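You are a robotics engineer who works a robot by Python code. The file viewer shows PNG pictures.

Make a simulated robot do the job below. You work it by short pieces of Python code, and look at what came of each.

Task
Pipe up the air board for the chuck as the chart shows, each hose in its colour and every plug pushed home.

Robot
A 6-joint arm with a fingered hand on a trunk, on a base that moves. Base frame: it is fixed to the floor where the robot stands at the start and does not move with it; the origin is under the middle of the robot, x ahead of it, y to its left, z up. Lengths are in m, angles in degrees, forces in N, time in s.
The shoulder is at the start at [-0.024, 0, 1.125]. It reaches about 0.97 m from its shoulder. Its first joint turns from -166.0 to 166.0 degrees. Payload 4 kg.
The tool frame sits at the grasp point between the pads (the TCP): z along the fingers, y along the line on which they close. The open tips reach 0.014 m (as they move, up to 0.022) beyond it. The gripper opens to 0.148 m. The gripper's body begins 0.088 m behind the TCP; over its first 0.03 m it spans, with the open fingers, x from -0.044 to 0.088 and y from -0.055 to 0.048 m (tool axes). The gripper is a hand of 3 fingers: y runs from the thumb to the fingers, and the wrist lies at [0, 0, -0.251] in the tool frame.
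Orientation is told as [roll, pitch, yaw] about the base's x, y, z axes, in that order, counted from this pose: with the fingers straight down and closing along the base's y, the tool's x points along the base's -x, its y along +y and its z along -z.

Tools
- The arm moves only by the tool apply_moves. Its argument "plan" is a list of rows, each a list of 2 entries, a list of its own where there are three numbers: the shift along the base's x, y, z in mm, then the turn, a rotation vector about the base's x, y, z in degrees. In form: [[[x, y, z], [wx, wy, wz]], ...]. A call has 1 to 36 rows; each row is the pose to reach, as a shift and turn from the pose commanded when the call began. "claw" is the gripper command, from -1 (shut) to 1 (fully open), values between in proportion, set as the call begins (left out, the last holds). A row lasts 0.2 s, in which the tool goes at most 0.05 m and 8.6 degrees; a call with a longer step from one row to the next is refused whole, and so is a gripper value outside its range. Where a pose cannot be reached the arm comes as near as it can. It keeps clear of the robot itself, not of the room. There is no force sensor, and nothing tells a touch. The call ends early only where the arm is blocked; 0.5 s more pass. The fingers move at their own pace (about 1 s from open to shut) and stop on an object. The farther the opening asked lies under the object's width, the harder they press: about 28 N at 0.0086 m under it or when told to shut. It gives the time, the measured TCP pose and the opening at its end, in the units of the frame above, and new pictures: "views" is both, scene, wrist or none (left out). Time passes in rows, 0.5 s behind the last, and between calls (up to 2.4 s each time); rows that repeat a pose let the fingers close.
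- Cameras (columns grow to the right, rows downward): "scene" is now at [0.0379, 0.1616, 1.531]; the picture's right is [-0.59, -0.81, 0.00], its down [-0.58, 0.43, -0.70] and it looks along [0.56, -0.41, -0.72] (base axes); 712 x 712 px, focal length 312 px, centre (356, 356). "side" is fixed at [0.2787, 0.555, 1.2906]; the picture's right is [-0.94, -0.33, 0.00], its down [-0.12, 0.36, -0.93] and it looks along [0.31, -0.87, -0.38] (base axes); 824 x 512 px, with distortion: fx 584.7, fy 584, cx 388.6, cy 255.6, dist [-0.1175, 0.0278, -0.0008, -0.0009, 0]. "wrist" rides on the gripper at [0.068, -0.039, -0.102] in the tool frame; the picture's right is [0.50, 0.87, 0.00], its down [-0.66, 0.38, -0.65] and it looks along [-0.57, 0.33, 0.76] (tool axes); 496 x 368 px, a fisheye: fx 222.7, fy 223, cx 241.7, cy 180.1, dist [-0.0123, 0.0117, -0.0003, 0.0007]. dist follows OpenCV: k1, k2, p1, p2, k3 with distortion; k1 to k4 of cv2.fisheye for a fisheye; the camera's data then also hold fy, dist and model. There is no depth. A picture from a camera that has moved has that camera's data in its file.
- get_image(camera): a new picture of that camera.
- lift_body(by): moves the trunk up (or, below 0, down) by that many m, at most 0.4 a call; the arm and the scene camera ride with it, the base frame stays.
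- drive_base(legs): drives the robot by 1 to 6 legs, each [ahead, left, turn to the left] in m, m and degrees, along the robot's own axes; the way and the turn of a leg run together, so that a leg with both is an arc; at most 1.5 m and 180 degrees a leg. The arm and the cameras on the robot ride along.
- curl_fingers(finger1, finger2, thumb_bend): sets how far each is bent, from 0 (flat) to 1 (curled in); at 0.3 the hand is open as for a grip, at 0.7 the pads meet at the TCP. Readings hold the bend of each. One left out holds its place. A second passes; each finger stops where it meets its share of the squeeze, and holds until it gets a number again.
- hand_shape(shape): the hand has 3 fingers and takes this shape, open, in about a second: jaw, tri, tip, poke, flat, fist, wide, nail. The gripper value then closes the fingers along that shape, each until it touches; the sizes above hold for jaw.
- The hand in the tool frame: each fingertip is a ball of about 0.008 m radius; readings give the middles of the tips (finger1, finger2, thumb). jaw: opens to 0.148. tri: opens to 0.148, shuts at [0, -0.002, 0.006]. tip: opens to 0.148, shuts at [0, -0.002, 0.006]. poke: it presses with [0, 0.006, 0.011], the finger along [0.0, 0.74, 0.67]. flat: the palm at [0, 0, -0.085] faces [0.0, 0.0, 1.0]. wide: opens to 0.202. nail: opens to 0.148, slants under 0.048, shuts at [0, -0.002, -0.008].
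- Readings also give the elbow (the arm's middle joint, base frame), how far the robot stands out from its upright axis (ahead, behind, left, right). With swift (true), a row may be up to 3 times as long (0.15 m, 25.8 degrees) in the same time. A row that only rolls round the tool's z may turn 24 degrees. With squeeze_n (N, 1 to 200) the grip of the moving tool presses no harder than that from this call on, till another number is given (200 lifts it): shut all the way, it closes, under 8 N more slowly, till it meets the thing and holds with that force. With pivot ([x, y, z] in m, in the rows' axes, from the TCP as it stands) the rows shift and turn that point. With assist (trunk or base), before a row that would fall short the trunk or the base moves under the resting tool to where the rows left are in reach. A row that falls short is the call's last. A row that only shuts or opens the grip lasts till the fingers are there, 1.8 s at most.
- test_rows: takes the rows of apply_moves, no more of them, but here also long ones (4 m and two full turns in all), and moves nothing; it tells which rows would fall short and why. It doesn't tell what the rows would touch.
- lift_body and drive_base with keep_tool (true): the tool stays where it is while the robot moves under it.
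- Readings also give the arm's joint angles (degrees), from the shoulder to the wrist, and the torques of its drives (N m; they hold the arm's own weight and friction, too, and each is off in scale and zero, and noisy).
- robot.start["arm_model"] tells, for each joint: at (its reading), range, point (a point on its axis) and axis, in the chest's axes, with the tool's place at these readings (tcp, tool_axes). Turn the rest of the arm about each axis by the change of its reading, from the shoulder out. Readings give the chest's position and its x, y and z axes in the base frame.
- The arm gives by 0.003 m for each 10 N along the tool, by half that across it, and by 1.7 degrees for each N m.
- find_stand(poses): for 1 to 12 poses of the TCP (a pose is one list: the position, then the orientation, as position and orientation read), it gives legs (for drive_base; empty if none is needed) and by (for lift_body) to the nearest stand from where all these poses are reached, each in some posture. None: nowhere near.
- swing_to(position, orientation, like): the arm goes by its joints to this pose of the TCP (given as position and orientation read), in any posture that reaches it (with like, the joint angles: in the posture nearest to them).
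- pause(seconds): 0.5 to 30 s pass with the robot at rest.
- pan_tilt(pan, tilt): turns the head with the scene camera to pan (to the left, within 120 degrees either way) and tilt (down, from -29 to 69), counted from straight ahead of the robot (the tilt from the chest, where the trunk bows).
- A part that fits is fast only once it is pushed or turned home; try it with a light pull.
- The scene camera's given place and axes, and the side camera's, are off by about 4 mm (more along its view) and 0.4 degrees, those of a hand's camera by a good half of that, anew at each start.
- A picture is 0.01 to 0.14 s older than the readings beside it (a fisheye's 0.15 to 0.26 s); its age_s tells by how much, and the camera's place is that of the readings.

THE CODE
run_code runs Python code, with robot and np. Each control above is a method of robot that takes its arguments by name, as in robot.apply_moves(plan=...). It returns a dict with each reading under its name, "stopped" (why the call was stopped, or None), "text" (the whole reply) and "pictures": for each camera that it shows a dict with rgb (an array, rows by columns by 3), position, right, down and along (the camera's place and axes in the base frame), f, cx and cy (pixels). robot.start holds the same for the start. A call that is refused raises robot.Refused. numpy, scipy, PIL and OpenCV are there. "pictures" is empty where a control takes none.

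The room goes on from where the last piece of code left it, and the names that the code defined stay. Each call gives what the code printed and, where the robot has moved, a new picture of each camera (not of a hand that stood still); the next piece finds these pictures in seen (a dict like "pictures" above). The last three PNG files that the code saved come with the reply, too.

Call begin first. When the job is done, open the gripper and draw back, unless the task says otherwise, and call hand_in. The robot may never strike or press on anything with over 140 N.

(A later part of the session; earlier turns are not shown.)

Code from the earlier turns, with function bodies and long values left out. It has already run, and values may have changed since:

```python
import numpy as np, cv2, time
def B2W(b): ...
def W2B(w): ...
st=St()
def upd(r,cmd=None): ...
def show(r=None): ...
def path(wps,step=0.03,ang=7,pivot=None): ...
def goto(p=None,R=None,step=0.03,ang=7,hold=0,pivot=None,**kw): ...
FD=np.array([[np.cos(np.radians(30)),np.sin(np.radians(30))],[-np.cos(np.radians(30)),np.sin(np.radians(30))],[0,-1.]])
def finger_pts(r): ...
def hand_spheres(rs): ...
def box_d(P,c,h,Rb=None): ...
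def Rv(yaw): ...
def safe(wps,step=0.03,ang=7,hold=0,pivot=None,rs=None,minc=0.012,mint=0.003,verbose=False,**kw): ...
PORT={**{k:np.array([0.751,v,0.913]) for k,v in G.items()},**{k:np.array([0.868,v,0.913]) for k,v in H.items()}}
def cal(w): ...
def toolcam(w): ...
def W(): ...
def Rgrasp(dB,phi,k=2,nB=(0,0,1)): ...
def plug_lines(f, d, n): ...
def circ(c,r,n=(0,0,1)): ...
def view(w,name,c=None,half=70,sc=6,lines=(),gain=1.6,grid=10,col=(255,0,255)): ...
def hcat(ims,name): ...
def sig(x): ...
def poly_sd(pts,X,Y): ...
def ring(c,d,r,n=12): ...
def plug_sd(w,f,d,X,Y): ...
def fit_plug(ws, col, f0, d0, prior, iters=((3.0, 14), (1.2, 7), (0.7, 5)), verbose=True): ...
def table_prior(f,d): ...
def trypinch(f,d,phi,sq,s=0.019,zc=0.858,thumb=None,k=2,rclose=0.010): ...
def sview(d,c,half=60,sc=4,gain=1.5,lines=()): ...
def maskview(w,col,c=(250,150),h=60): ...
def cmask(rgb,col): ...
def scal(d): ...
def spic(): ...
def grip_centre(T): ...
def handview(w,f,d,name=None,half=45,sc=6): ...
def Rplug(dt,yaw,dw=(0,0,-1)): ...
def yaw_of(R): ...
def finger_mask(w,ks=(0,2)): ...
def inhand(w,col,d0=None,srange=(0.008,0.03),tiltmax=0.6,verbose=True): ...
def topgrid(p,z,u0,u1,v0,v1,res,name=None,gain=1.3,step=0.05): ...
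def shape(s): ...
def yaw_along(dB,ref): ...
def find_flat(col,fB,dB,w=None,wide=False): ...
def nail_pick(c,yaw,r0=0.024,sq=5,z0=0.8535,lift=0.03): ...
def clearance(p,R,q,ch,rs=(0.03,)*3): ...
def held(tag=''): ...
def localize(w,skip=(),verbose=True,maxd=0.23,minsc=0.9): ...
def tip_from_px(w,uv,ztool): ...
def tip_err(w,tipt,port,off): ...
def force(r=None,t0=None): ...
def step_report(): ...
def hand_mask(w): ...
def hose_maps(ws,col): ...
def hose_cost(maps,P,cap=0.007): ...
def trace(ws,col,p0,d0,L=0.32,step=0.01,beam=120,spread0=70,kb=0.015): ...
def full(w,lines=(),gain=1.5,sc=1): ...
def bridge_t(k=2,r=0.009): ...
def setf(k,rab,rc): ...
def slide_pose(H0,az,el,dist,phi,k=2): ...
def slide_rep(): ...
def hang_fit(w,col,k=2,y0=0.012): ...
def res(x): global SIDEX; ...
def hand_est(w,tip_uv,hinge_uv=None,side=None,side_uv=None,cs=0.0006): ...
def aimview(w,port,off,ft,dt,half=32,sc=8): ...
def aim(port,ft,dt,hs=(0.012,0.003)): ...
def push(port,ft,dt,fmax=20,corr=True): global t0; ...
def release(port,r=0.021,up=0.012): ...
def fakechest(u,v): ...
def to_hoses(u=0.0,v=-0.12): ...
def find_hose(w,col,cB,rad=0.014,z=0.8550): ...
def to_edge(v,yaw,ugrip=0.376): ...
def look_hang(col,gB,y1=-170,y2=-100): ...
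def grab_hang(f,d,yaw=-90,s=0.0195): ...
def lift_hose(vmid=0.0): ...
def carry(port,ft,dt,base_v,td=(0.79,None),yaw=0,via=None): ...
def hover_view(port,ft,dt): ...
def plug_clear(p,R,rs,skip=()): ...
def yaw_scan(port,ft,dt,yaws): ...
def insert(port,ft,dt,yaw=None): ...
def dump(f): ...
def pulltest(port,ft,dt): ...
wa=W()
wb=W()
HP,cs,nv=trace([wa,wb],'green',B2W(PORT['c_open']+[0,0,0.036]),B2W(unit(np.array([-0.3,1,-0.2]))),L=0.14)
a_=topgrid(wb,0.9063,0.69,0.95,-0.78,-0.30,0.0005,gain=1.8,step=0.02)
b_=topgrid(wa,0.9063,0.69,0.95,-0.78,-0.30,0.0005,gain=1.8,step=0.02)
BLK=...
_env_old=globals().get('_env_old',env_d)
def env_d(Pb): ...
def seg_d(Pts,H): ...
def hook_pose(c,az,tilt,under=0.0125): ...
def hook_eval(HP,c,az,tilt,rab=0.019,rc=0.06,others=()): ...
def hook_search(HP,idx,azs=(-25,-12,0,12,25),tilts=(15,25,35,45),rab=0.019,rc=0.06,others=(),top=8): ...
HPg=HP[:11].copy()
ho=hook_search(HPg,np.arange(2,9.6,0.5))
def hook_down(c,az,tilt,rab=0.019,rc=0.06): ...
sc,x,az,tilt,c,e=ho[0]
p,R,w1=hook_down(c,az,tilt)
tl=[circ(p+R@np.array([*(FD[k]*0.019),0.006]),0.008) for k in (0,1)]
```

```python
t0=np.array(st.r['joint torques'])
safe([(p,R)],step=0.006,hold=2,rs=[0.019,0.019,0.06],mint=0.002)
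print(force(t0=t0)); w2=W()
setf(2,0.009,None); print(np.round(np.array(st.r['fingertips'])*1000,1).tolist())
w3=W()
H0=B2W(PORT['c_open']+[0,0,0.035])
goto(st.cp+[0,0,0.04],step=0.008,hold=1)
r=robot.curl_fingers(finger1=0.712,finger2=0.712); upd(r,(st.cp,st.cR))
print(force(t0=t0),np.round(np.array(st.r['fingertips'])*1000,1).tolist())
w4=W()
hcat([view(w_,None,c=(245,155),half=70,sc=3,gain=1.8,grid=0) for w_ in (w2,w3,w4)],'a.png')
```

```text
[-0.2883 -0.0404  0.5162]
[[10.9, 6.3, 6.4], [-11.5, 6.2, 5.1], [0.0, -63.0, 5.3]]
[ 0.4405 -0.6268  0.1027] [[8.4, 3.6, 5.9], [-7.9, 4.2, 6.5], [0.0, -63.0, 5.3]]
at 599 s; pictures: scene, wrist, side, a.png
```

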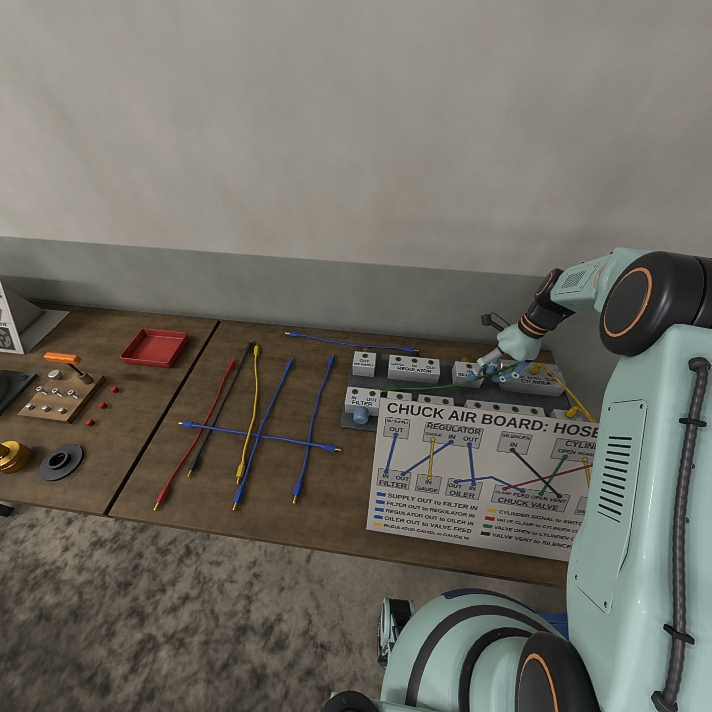

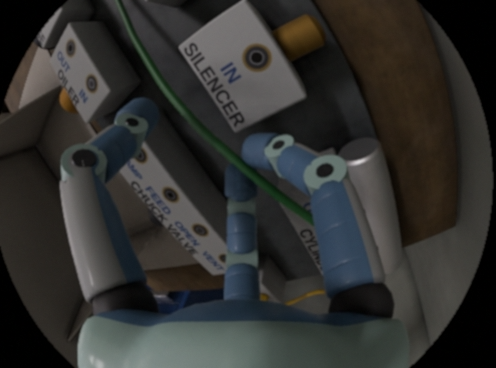

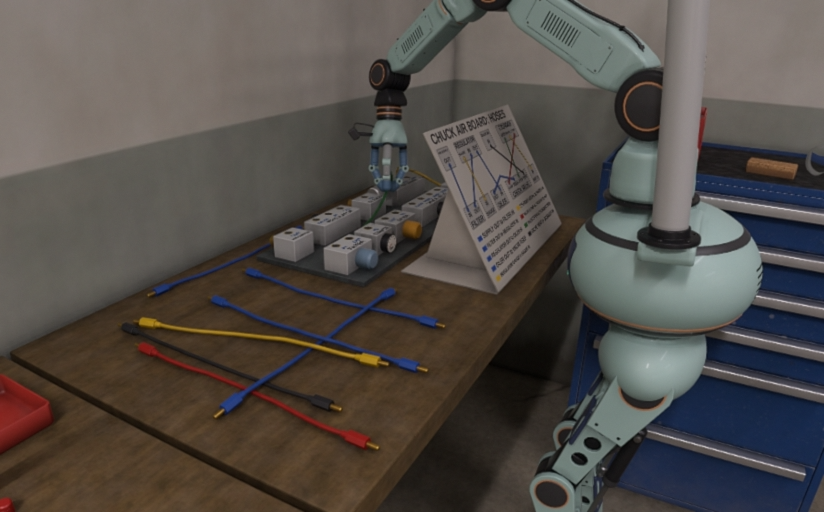

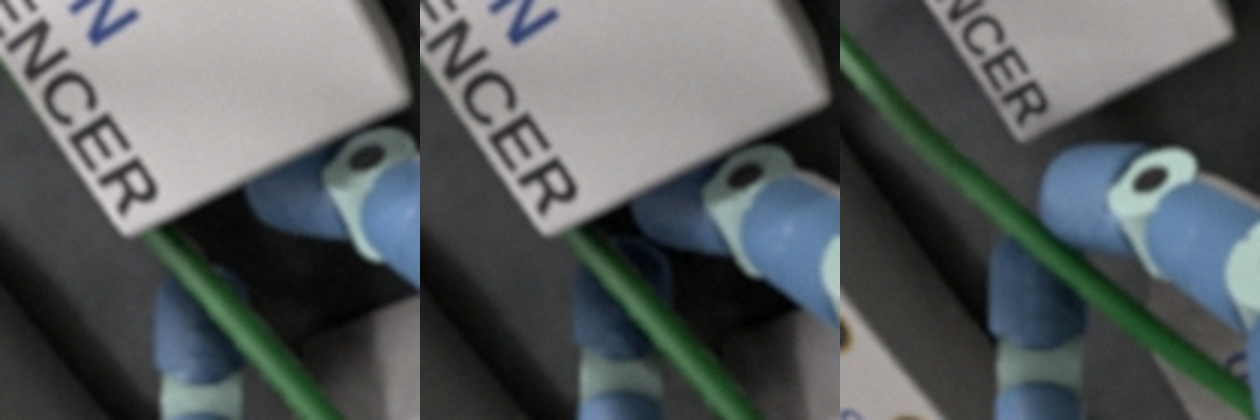

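```python
def cur_slide():
    c=W2B(st.cp+st.cR@bridge_t(2,0.008)-H0); d=np.linalg.norm(c)
    return np.degrees(np.arctan2(c[1],c[0])),np.degrees(np.arcsin(c[2]/d)),d
def slide_to(az,el,dist,phi,fmax=3.5,stepd=0.025,phi0=None):
    global t0
    az0,el0,d0=cur_slide(); az0=az+((az0-az+180)%360-180)
    if phi0 is None: phi0=np.degrees(np.arccos(-st.cR[2,2]))
    n=max(1,int(np.ceil(max(abs(dist-d0)/stepd,abs(phi-phi0)/12,abs(el-el0)*np.pi/180*dist/0.04))))
    for j in range(1,n+1):
        s=j/n
        p,R=slide_pose(H0,az0+(az-az0)*s,el0+(el-el0)*s,d0+(dist-d0)*s,phi0+(phi-phi0)*s)
        t0=np.array(st.r['joint torques'])
        safe([(p,R)],step=0.01,ang=5)
        e=W2B(st.p-st.cp); c=st.p+st.R@bridge_t()
        F=force(t0=t0); print('d %.3f dF'%np.linalg.norm(c-H0),F.round(1),'lag',(e*1000).round(1),(np.array(st.r['fingertips'])*1000).round(1).tolist())
        if np.linalg.norm(F)>fmax: print('FORCE'); return False
    return True
print(cur_slide())
ok=slide_to(112,8,0.10,35)
setf(2,None,0.021)
w4=W()
view(w4,'a.png',c=(245,155),half=90,sc=4,gain=1.8,grid=0);
```

```text
(np.float64(116.80081695783858), np.float64(-13.14841265617561), np.float64(0.07923180884919365))
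d 0.088 dF [ 0.4  0.2 -1.3] lag [ 1.4 -0.7 -0.7] [[6.6, 4.4, 5.8], [-6.8, 4.8, 4.8], [0.0, -63.0, 5.3]]
d 0.097 dF [-0.  -0.6 -1.1] lag [ 1.5 -1.8 -0.8] [[6.6, 4.4, 5.8], [-6.8, 4.8, 4.8], [0.0, -63.0, 5.3]]
at 603 s; pictures: scene, wrist, side, a.png
```

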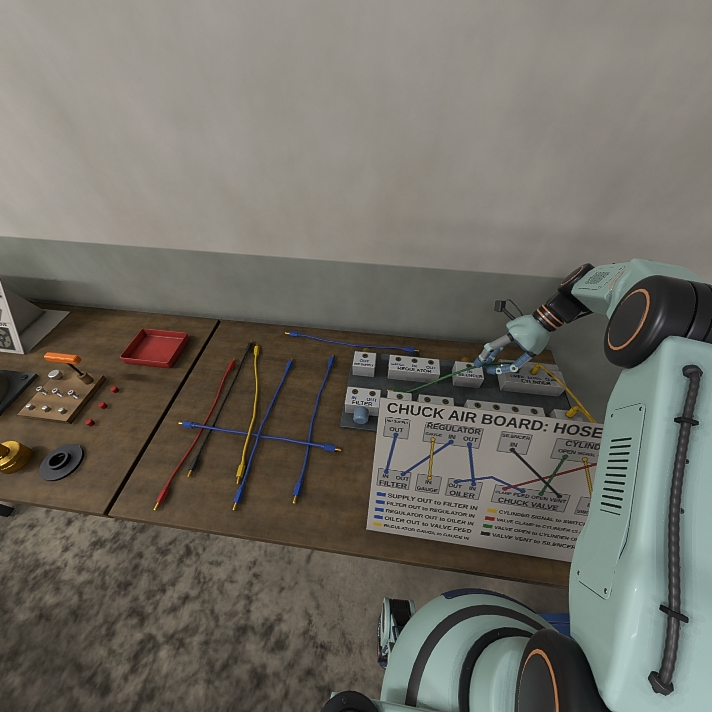

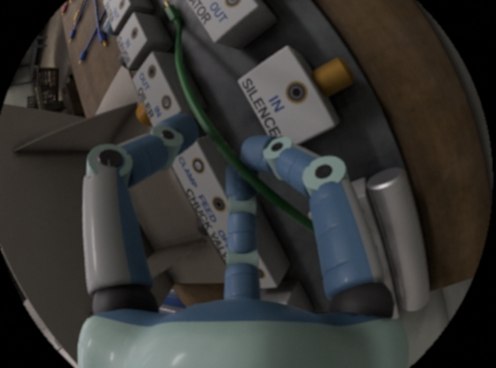

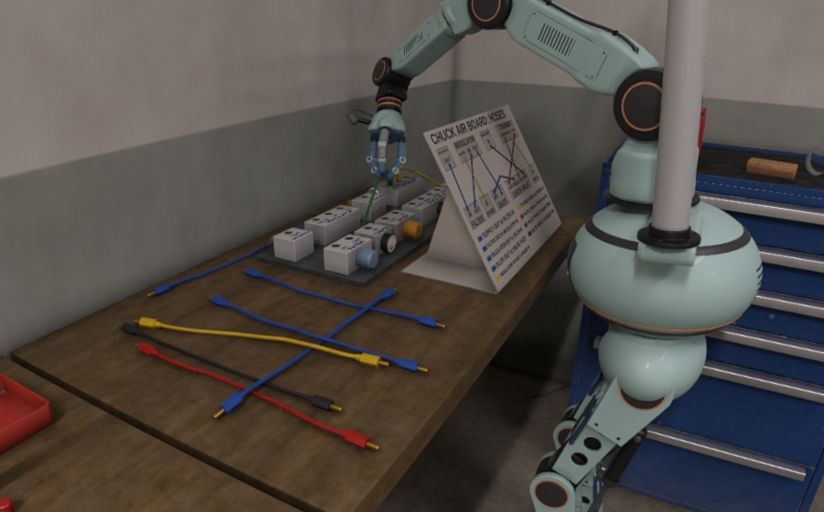

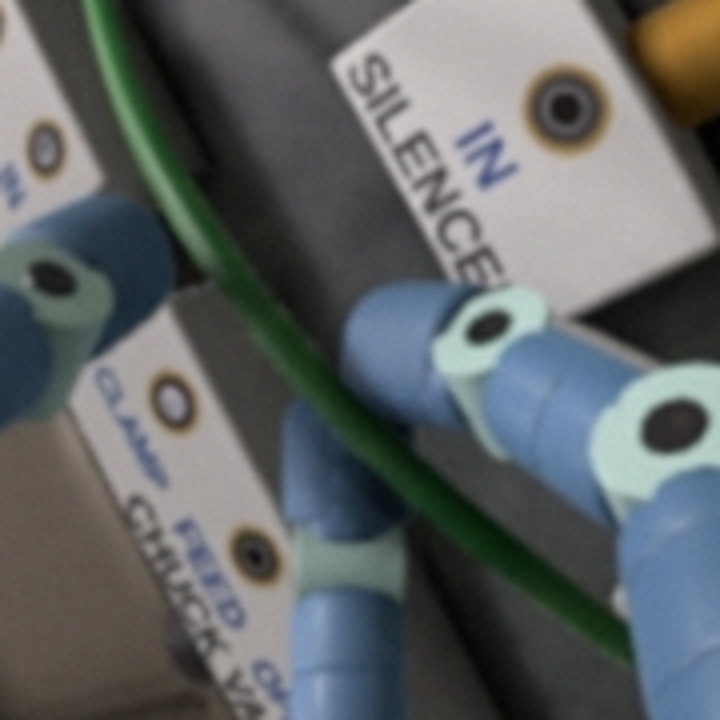

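```python
print((np.array(st.r['fingertips'])*1000).round(1).tolist())
ok=slide_to(104,15,0.27,40)
w1=W()
if ok:
    setf(2,None,0.04)
    ok=slide_to(104,24,0.29,15)
w2=W()
hcat([view(w_,None,c=(240,145),half=80,sc=4,gain=1.8,grid=0) for w_ in (w1,w2)],'a.png')
```

```text
[[6.6, 4.4, 5.8], [-6.8, 4.8, 4.8], [-0.7, -34.6, 7.2]]
d 0.123 dF [ 0.9 -2.3 -0.8] lag [ 2.   0.4 -1.8] [[7.6, 5.0, 6.1], [-5.3, 4.4, 5.4], [-0.1, -20.1, 5.5]]
d 0.147 dF [-0.2  0.7  0.7] lag [ 0.5 -0.3 -1.4] [[7.6, 5.0, 6.1], [-7.0, 4.2, 5.4], [-0.1, -20.1, 5.5]]
d 0.172 dF [ 0.4 -1.6 -0.6] lag [ 0.8 -0.1 -2.4] [[7.6, 5.0, 6.1], [-6.7, 5.1, 4.3], [-0.1, -20.1, 5.5]]
d 0.196 dF [-0.7  1.4  1.1] lag [ 1.3  0.2 -2. ] [[6.8, 3.8, 5.6], [-6.0, 3.8, 5.2], [-0.1, -20.1, 5.5]]
d 0.221 dF [ 0.4 -2.  -0.4] lag [ 1.   0.8 -0.3] [[6.7, 5.0, 6.6], [-5.5, 5.2, 5.9], [-0.1, -20.1, 5.5]]
d 0.245 dF [ 0.2 -1.1 -0. ] lag [ 0.2 -0.2 -1.2] [[7.0, 5.0, 6.0], [-7.1, 6.5, 6.0], [-0.1, -20.1, 5.5]]
d 0.267 dF [-0.   0.4 -0.6] lag [ 1.4 -2.3 -1.4] [[7.0, 5.0, 6.0], [-7.1, 6.5, 6.0], [-0.1, -20.1, 5.5]]
d 0.276 dF [-1.   0.1  1.1] lag [ 0.4  0.6 -0.7] [[7.4, 4.1, 4.7], [-7.4, 3.8, 5.0], [-0.6, -41.8, 5.9]]
d 0.283 dF [ 0.1 -0.2 -0.3] lag [ 1.2  1.2 -1.9] [[6.3, 4.6, 5.3], [-6.0, 4.0, 5.1], [-0.6, -41.8, 5.9]]
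d 0.290 dF [-1.2  0.8  1.2] lag [ 0.7  2.3 -3.6] [[6.4, 3.6, 4.7], [-7.7, 3.4, 4.8], [-0.6, -41.8, 5.9]]
at 615 s; pictures: scene, wrist, side, a.png
```

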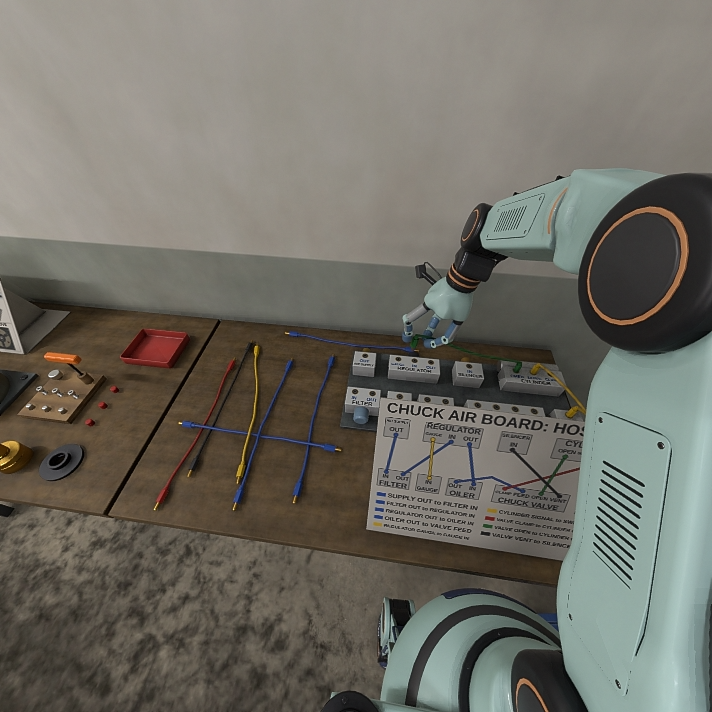

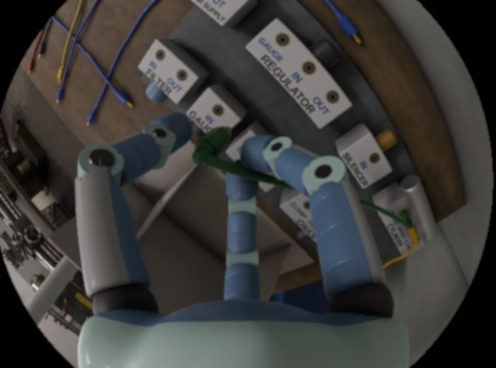

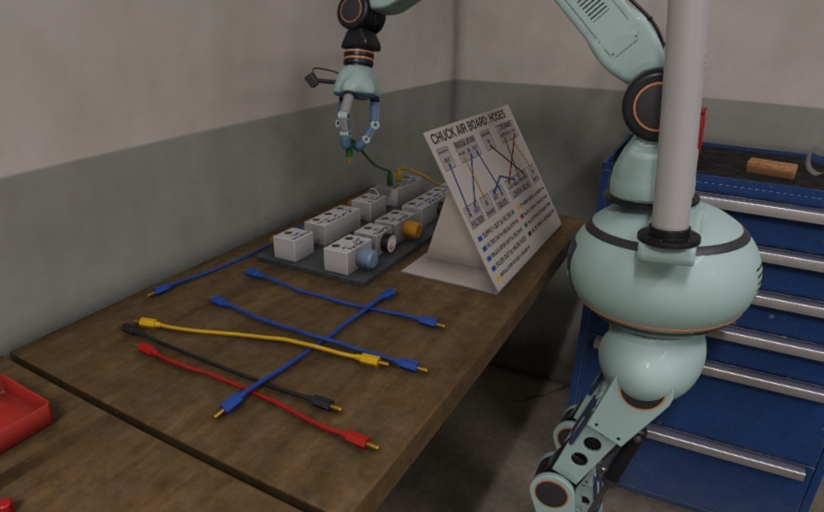

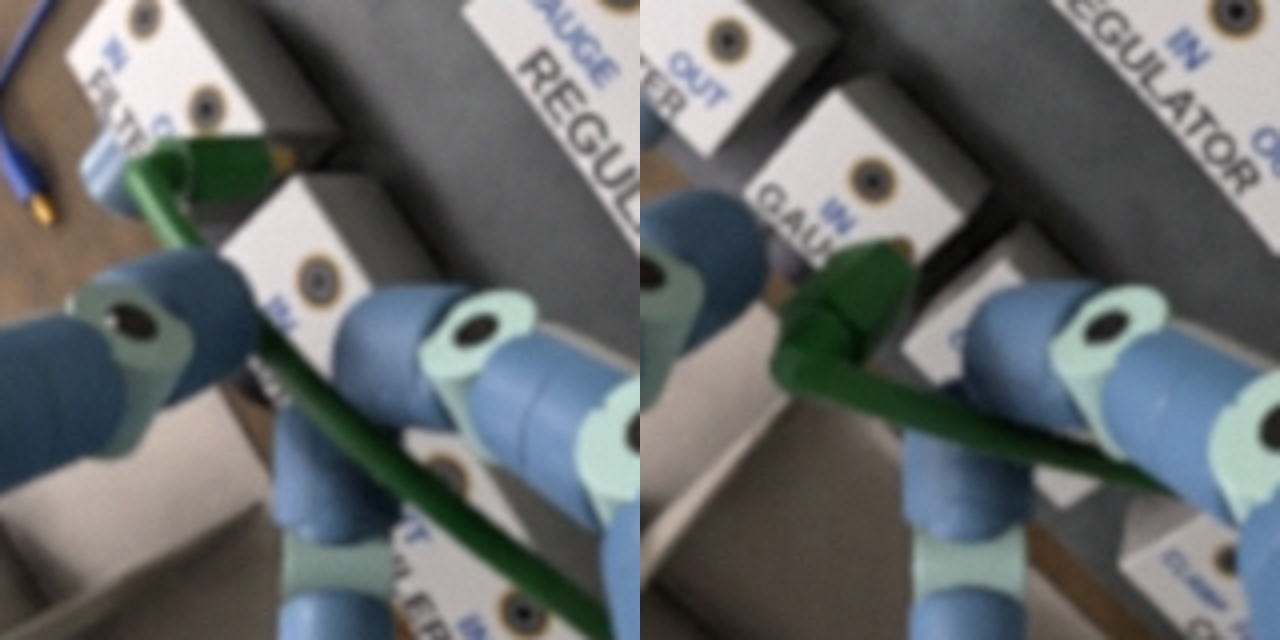

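```python
ok=slide_to(104,27,0.300,0); goto(hold=2)
w=W(); f,d,e_,s_=hang_fit(w,'green')
view(toolcam(w),'a.png',c=(235,150),half=60,sc=6,gain=1.8,grid=10,lines=plug_lines(f,d,np.array([1.,0,0])));
```

```text
d 0.296 dF [-0.1  0.5  0.5] lag [-0.3  2.1 -1.6] [[6.4, 3.6, 4.7], [-7.7, 3.4, 4.8], [-0.6, -41.8, 5.9]]
d 0.300 dF [-0.6  0.2  0.4] lag [ 0.3  1.  -1.6] [[6.4, 3.6, 4.7], [-7.7, 3.4, 4.8], [-0.6, -41.8, 5.9]]
hang: at tip level e 11.4 s 13.4 lateral -1.2 [-0.03 -0.04  1.  ] err 0.29
at 620 s; pictures: scene, wrist, side, a.png
```

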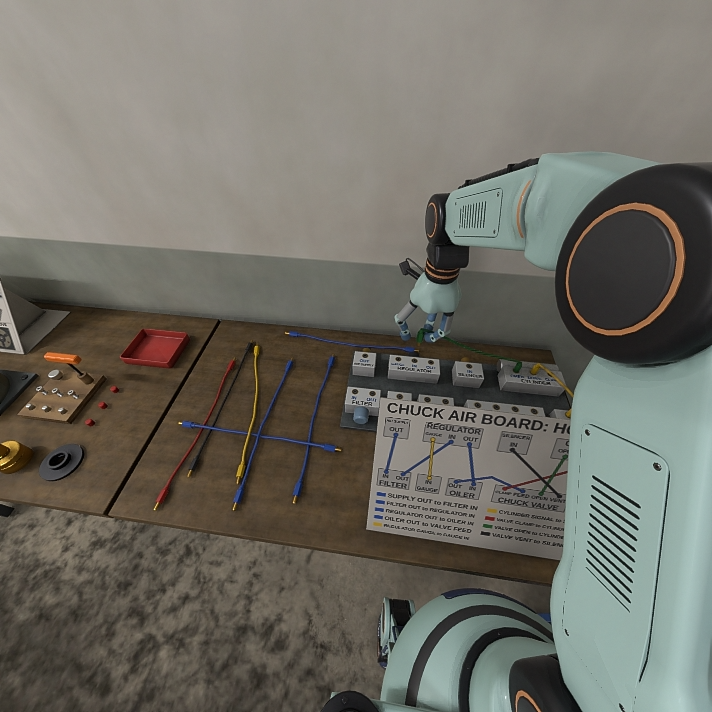

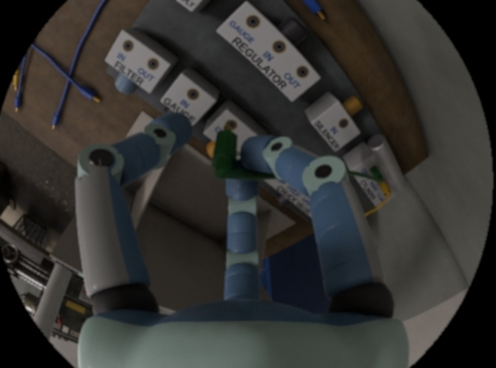

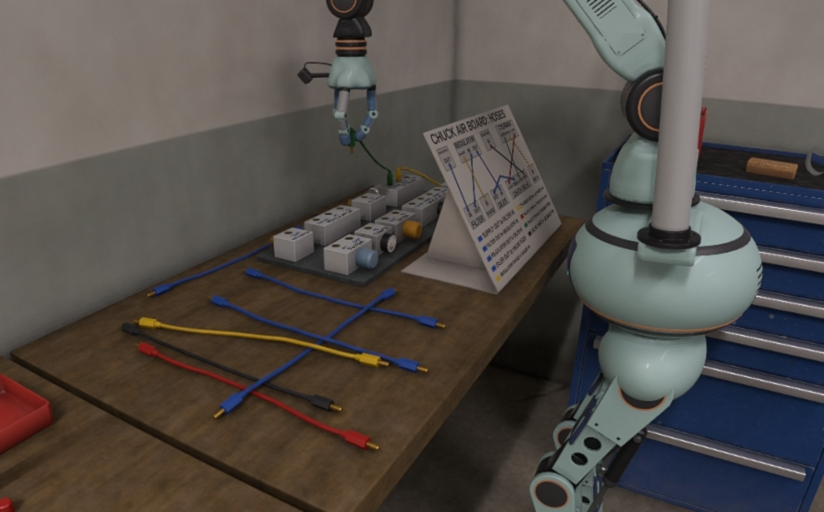

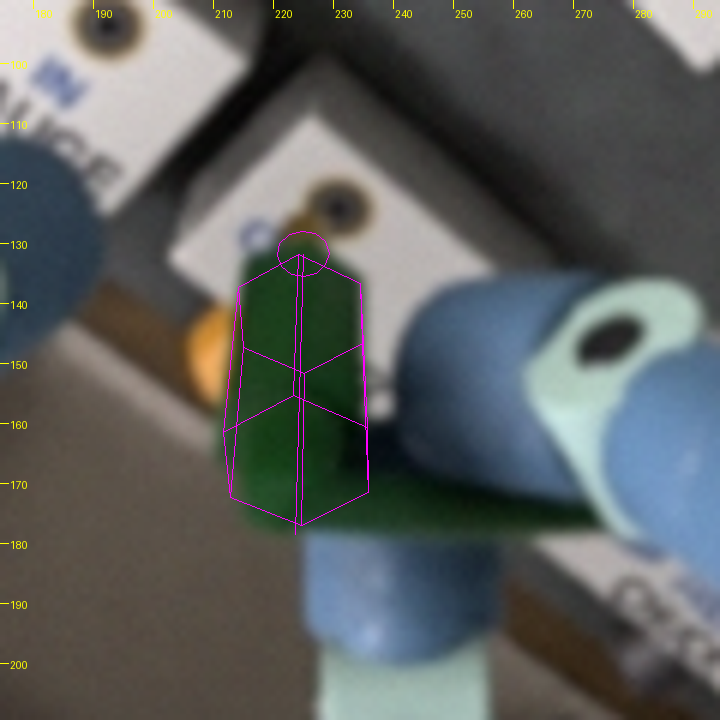

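```python
ok=slide_to(104,32,0.3055,0); goto(hold=2)
w=W(); f,d,e_,s_=hang_fit(w,'green')
view(toolcam(w),'a.png',c=(235,150),half=60,sc=6,gain=1.8,grid=10,lines=plug_lines(f,d,np.array([1.,0,0])));
```

```text
d 0.306 dF [-0.4 -0.   1.2] lag [-1.   1.4 -1.2] [[6.4, 3.6, 4.7], [-7.7, 3.4, 4.8], [-0.6, -41.8, 5.9]]
hang: at tip level e 10.7 s 14.4 lateral 0.8 [-0.08 -0.11  0.99] err 0.32
at 623 s; pictures: scene, wrist, side, a.png
```

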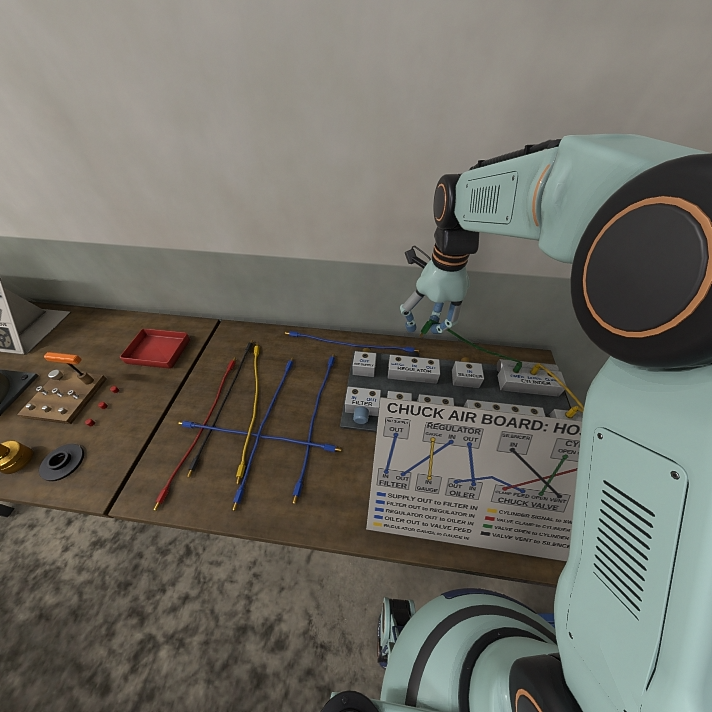

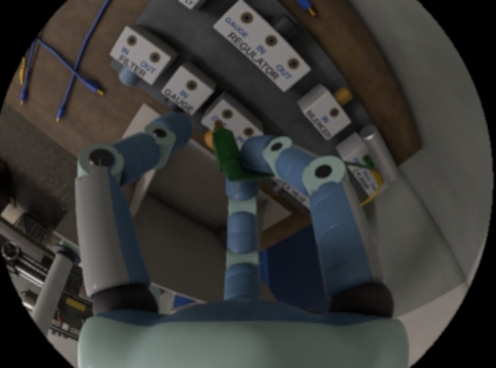

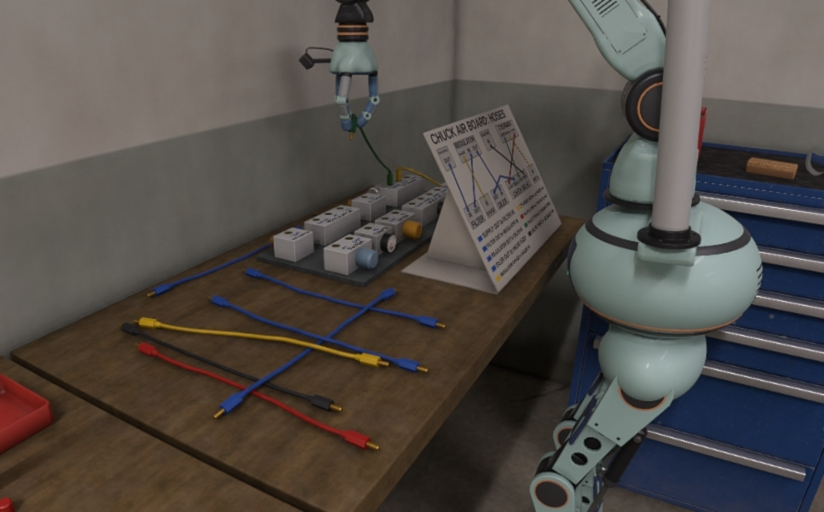

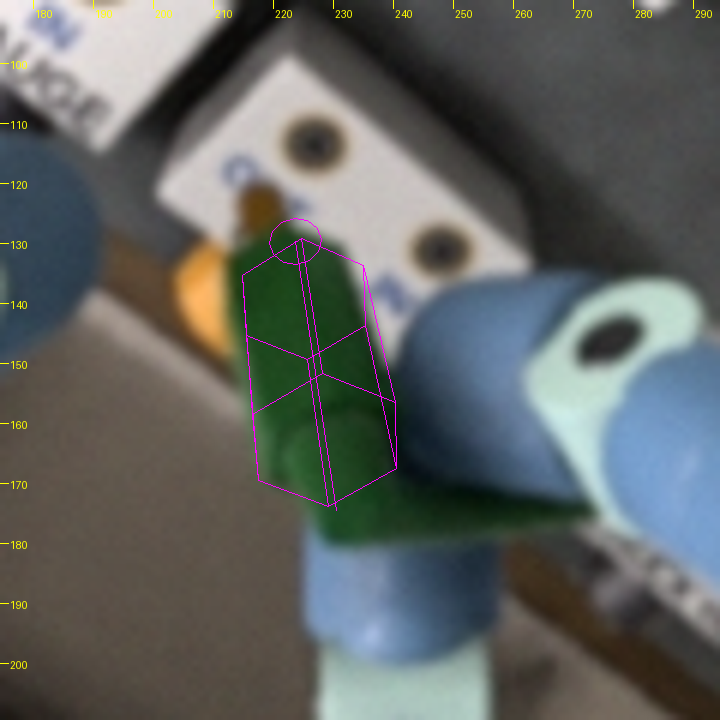

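```python
def close_second():
    for j in range(4):
        r=robot.curl_fingers(thumb_bend=0.71); upd(r,(st.cp,st.cR))
        tp=np.array(st.r['fingertips']); print((tp*1000).round(1).tolist())
        if tp[2,1]>-0.028: break
    goto(claw=-1,squeeze_n=22,hold=4); print((np.array(st.r['fingertips'])*1000).round(1).tolist())
    az,el,d=cur_slide(); p,R=slide_pose(H0,az,el,d-0.017,0)
    goto(p,R,step=0.006,hold=2); held()
    w=W(); view(toolcam(w),'a.png',c=(240,150),half=45,sc=8,gain=2.0,grid=5); return w
w=close_second()
```

```text
[[6.4, 3.6, 4.7], [-7.7, 3.4, 4.8], [0.6, -34.3, 8.8]]
[[5.1, 4.5, 5.3], [-6.0, 3.7, 4.7], [-0.9, -23.1, 9.4]]
[[5.5, 5.1, 3.4], [-5.0, 4.9, 3.7], [-0.1, -18.1, 8.6]]
held  c [ 0.5 -6.   5.2] rad 12.2 open 0.007
at 629 s; pictures: scene, wrist, side, a.png
```

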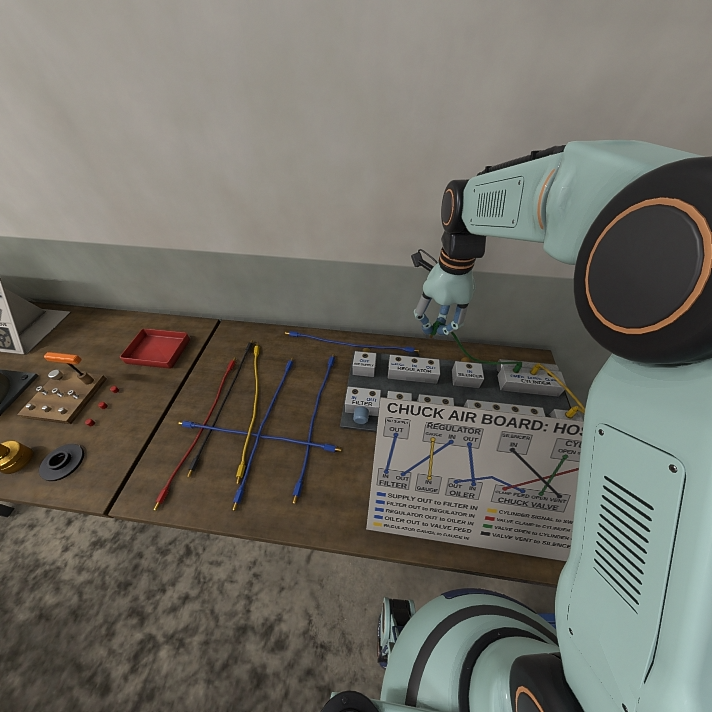

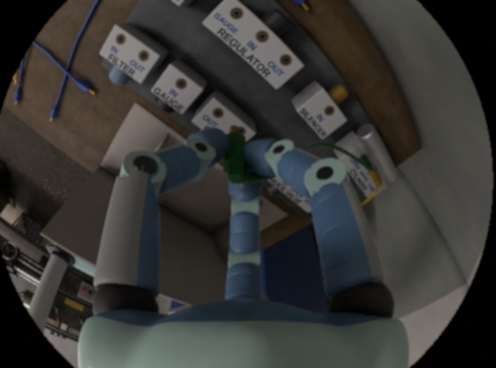

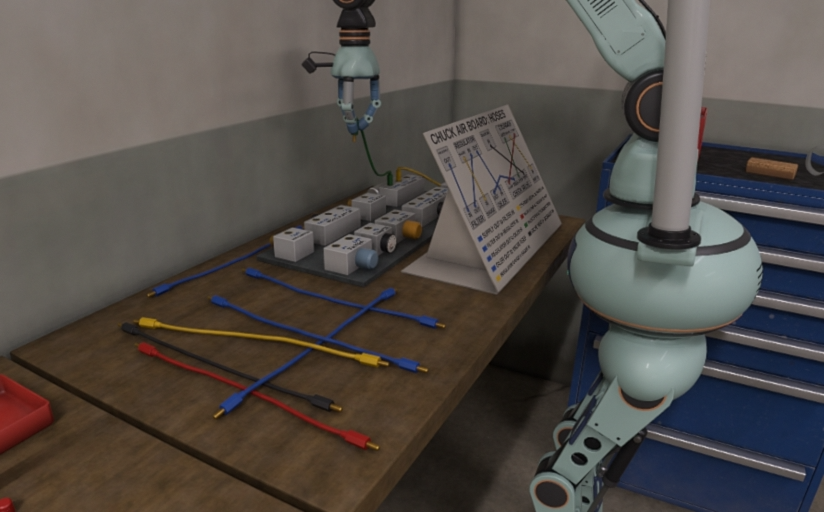

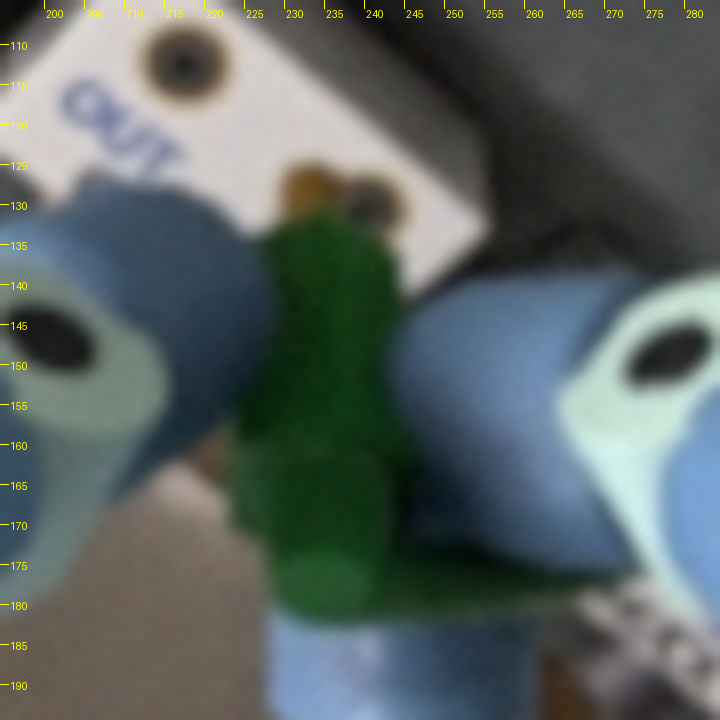

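```python
ft,dt=hand_est(w,(233.5,128.3),(235,177)); print(ft,dt)
def carry2(port,ft,dt,yaw,vias,hov=0.03):
    tipt=ft+dt*0.014; R=Rplug(dt,yaw); P=PORT[port]
    wps=[(B2W(v[:3]),R if len(v)==3 else Rplug(dt,v[3])) for v in vias]+[(B2W(P+[0,0,hov])-R@tipt,R)]
    dm=max(np.linalg.norm(p_-H0) for p_,_ in path(wps,0.015,7)); print('max dist',dm)
    assert dm<0.297
    safe(wps,step=0.015,hold=2); held()
yaw_scan('v_open',ft,dt,[-210,-195,-180,-165,-150])
carry2('v_open',ft,dt,-180,[(0.84,-0.52,1.17),(0.85,-0.66,1.20),(0.82,-0.73,1.13),(0.78,-0.70,1.04),(0.76,-0.64,0.995)])
w=hover_view('v_open',ft,dt)
```

```text
tip [ 1.6 -7.9 37.2] d [ 0.038 -0.069  0.997] tilt 4.5 s 18.1 res 1.0
[ 0.0011 -0.007   0.0233] [ 0.0382 -0.0689  0.9969]
plug clearance by yaw -210:76/71 -195:81/77 -180:75/69 -165:71/64 -150:72/64
max dist 0.28834087250205803
held  c [ 1.1 -5.4  5.7] rad 12.0 open 0.0071
loc ['oil_in', 'v_clamp', 'v_feed', 'v_open', 'v_vent'] [[0.5, -0.8], [0.5, -0.7], [0.5, -0.6], [0.6, -0.6], [1.0, -0.5]] -> [ 0.58 -0.6 ]
at 639 s; pictures: scene, wrist, side, a.png
```

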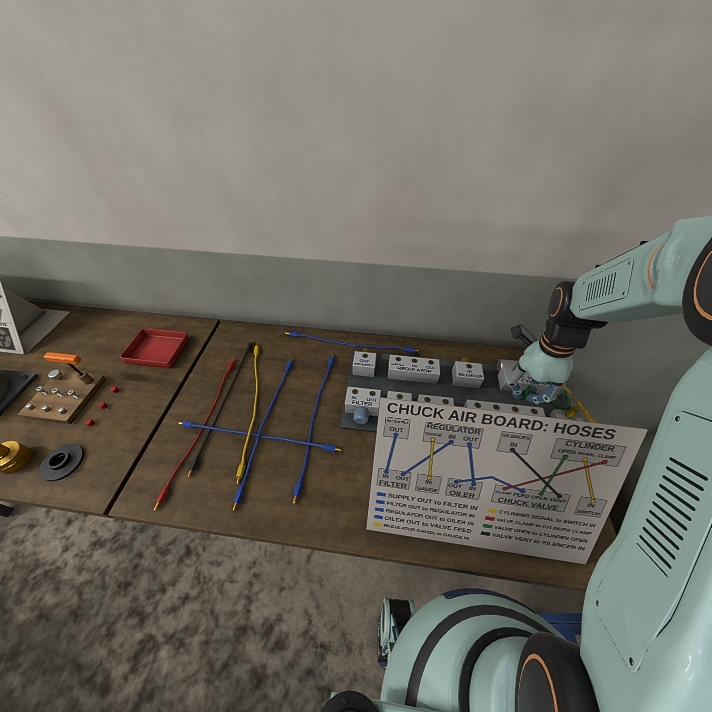

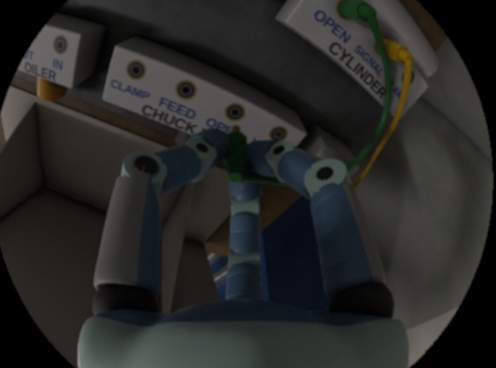

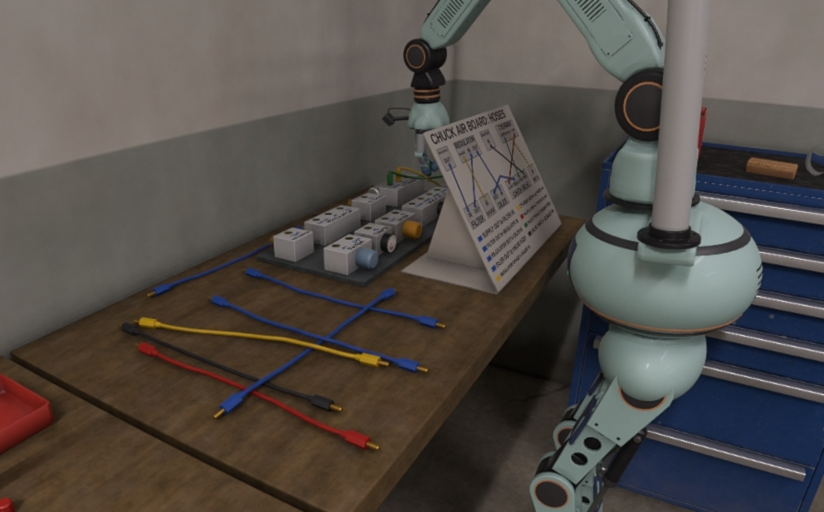

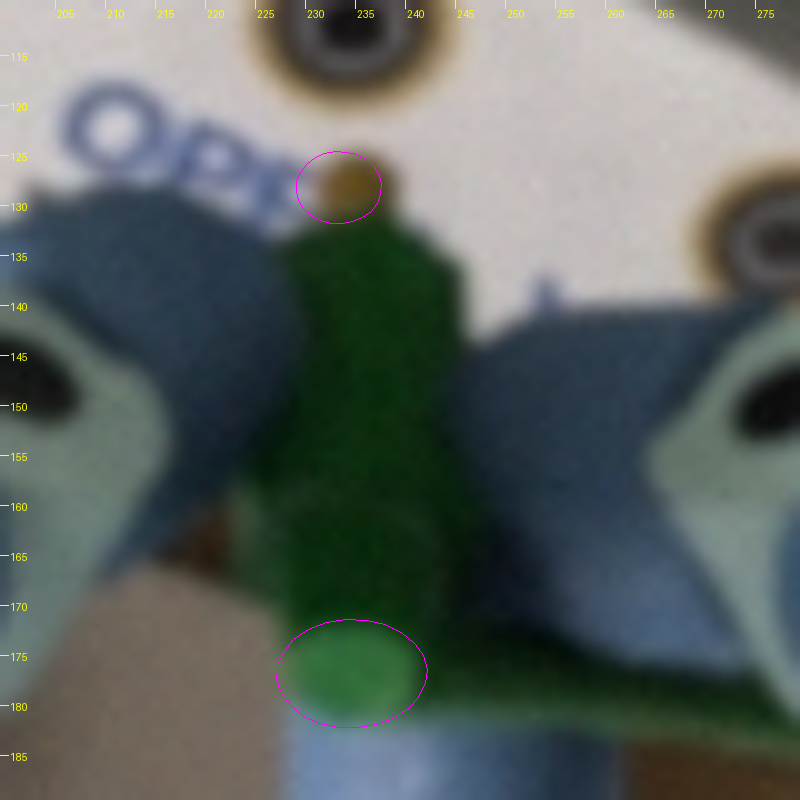

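```python
ft,dt=hand_est(w,(235.2,128.3),(234.6,176.5))
print(insert('v_open',ft,dt,-180)); show()
```

```text
tip [ 1.8 -6.6 38.2] d [ 0.051 -0.044  0.998] tilt 3.9 s 18.6 res 0.4
held  c [ 1.1 -5.4  5.7] rad 12.0 open 0.0071
loc ['oil_in', 'v_clamp', 'v_feed', 'v_open', 'v_vent'] [[0.1, -1.2], [0.1, -1.0], [0.2, -0.8], [0.2, -0.7], [1.0, -0.4]] -> [ 0.28 -0.78]
err [ 0.9  2.5 29. ]
loc ['oil_in', 'v_clamp', 'v_feed', 'v_open'] [[-0.5, -1.5], [-0.4, -1.0], [-0.4, -0.8], [0.0, -0.6]] -> [-0.28 -0.86]
err [-0.5 -0.5 12.6]
loc ['oil_in', 'v_clamp', 'v_feed'] [[-0.1, -1.8], [0.0, -1.4], [0.1, -1.4]] -> [ 0.03 -1.47]
err [0.6 0.7 3. ]
push depth:F 0.1:-0(0,0) 2.1:-1(0,0) 2.9:0(-0,1) 5.9:2(-0,1) 6.7:3(-0,2) 9.6:3(-1,2) 9.6:7(-1,1) 11.0:11(-2,0) 12.4:12(-1,0) 13.2:13(-2,1) 15.6:11(-3,1) 18.1:13(-3,-0) 18.4:18(-4,-0) 18.6:21(-4,-0)
held  c [-0.3 -5.3  4.7] rad 11.7 open 0.0074
pull depth:F 18.0:7 17.8:4 17.7:1 16.9:-1 16.7:-4 15.8:-9 17.2:14 16.7:2 HOLDS
True
t 656.2 B [ 0.7532 -0.6189  0.9375] ori [2.4, -2.8, 170.0] open 0.0265 bend [0.63, 0.63, 0.62] q [12.0, 35.0, 0.0, 102.8, -3.3, 40.6, 80.4] stop None
at 656 s; pictures: scene, wrist, side, a.png
```

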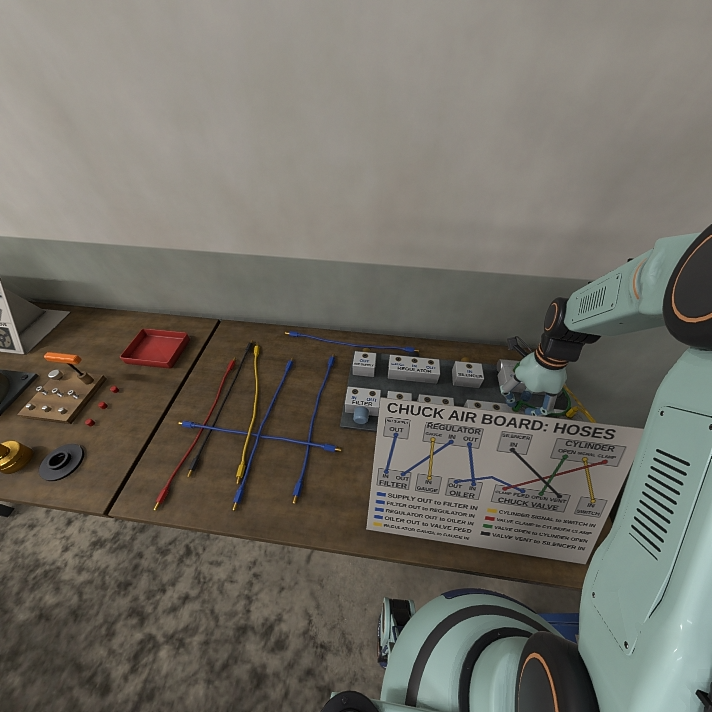

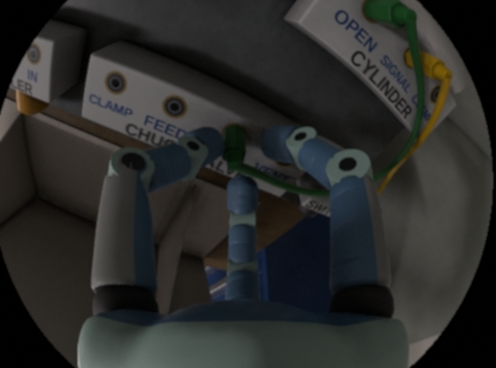

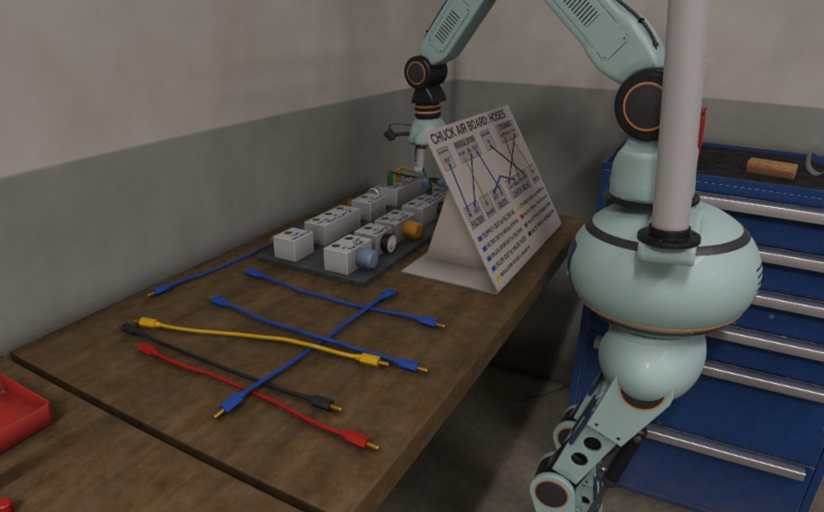

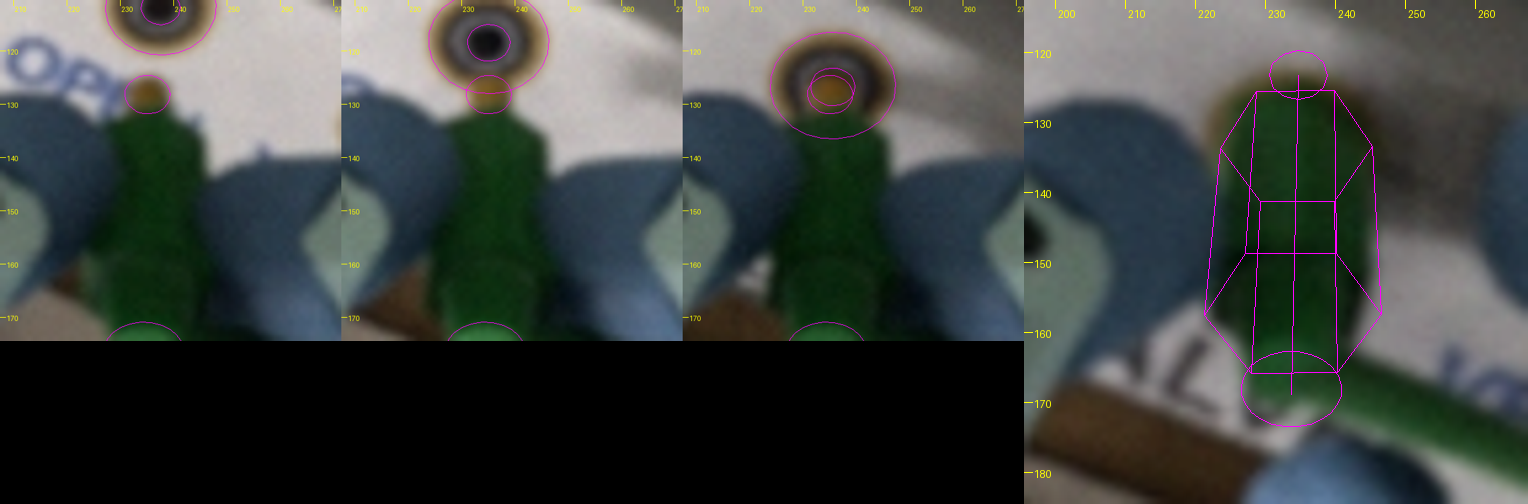

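```python
goto(st.cp+[0,0,0.05],step=0.012,hold=1)
goto(claw=0.6,hold=2)
safe([(B2W([0.80,-0.66,1.02]),Rv(-180))],step=0.03,ang=8,hold=2)
wb=W()
safe([(B2W([0.82,-0.66,1.02]),Rv(-60))],step=0.03,ang=8,hold=2)
wa=W()
hcat([full(wb,sc=2,gain=2.0),full(wa,sc=2,gain=2.0)],'a.png')
dump(to_hoses); dump(to_edge); dump(lift_hose)
```

```text
base_now + NULL ()0 <unpack_sequenc> =>b, _ 
 safe + NULL B2W + NULL 0.74 np clip + NULL|self W2B + NULL st cp ()1 1 <binary_subscr> b 1 <binary_subscr> 0.1 <binary_op -> b 1 <binary_subscr> 0.1 <binary_op +> ()3 1.2 <build_list> ()1 None <build_tuple> B2W + NULL b 0 <binary_subscr> 0.4 <binary_op +> b 1 <binary_subscr> 0.03 <binary_op +> 1.21 <build_list> ()1 Rv + NULL 0 ()1 <build_tuple> <build_list> (0.05, 0.05, 0.05) 0 ('rs', 'claw') ()3 
 drive_to + NULL u, v 0 ()3 
 robot pan_tilt + NULL|self 8 50 ('pan', 'tilt') ()2 =>r upd + NULL r st cp st cR <build_tuple> ()2 r 'pictures' <binary_subscr> 'scene' <binary_subscr> <return_value>

 W2B + NULL st cp ()1 =>pB 
 safe + NULL B2W + NULL min + NULL pB 0 <binary_subscr> 0.45 ()2 v max + NULL pB 2 <binary_subscr> 0.92 ()2 <build_list> ()1 Rv + NULL yaw ()1 <build_tuple> B2W + NULL ugrip, v 0.915 <build_list> ()1 Rv + NULL yaw ()1 <build_tuple> B2W + NULL ugrip, v 0.858 <build_list> ()1 Rv + NULL yaw ()1 <build_tuple> <build_list> 0.014 5 1 -0.012 (0.02, 0.02, 0.02) ('step', 'ang', 'hold', 'mint', 'rs') ()6 
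 print + NULL 'at edge opening' st r 'opening' <binary_subscr> ()2 
 goto + NULL r2claw + NULL 0.023 ()1 2 ('claw', 'hold') ()2 goto + NULL st cp <build_list> (0, 0, 0.03) <list_extend> <binary_op +> 0.008 ('step',) ()2 <return_const None>

 W2B + NULL st cp ()1 =>pB 
 safe + NULL st cp <build_list> (0, 0, 0.08) <list_extend> <binary_op +> None <build_tuple> B2W + NULL 0.45 pB 1 <binary_subscr> 1.03 <build_list> ()1 None <build_tuple> <build_list> 0.015 1 ('step', 'hold') ()3 held + NULL ()0 
 safe + NULL B2W + NULL 0.5 pB 1 <binary_subscr> 0.5 <binary_op *> vmid 0.5 <binary_op *> <binary_op +> 1.17 <build_list> ()1 Rv + NULL -70 ()1 <build_tuple> B2W + NULL 0.47 vmid 1.31 <build_list> ()1 Rv + NULL 0 ()1 <build_tuple> <build_list> 0.015 4 2 ('step', 'ang', 'hold') ()4 held + NULL ()0 <return_const None>
at 665 s; pictures: scene, wrist, side, a.png
```

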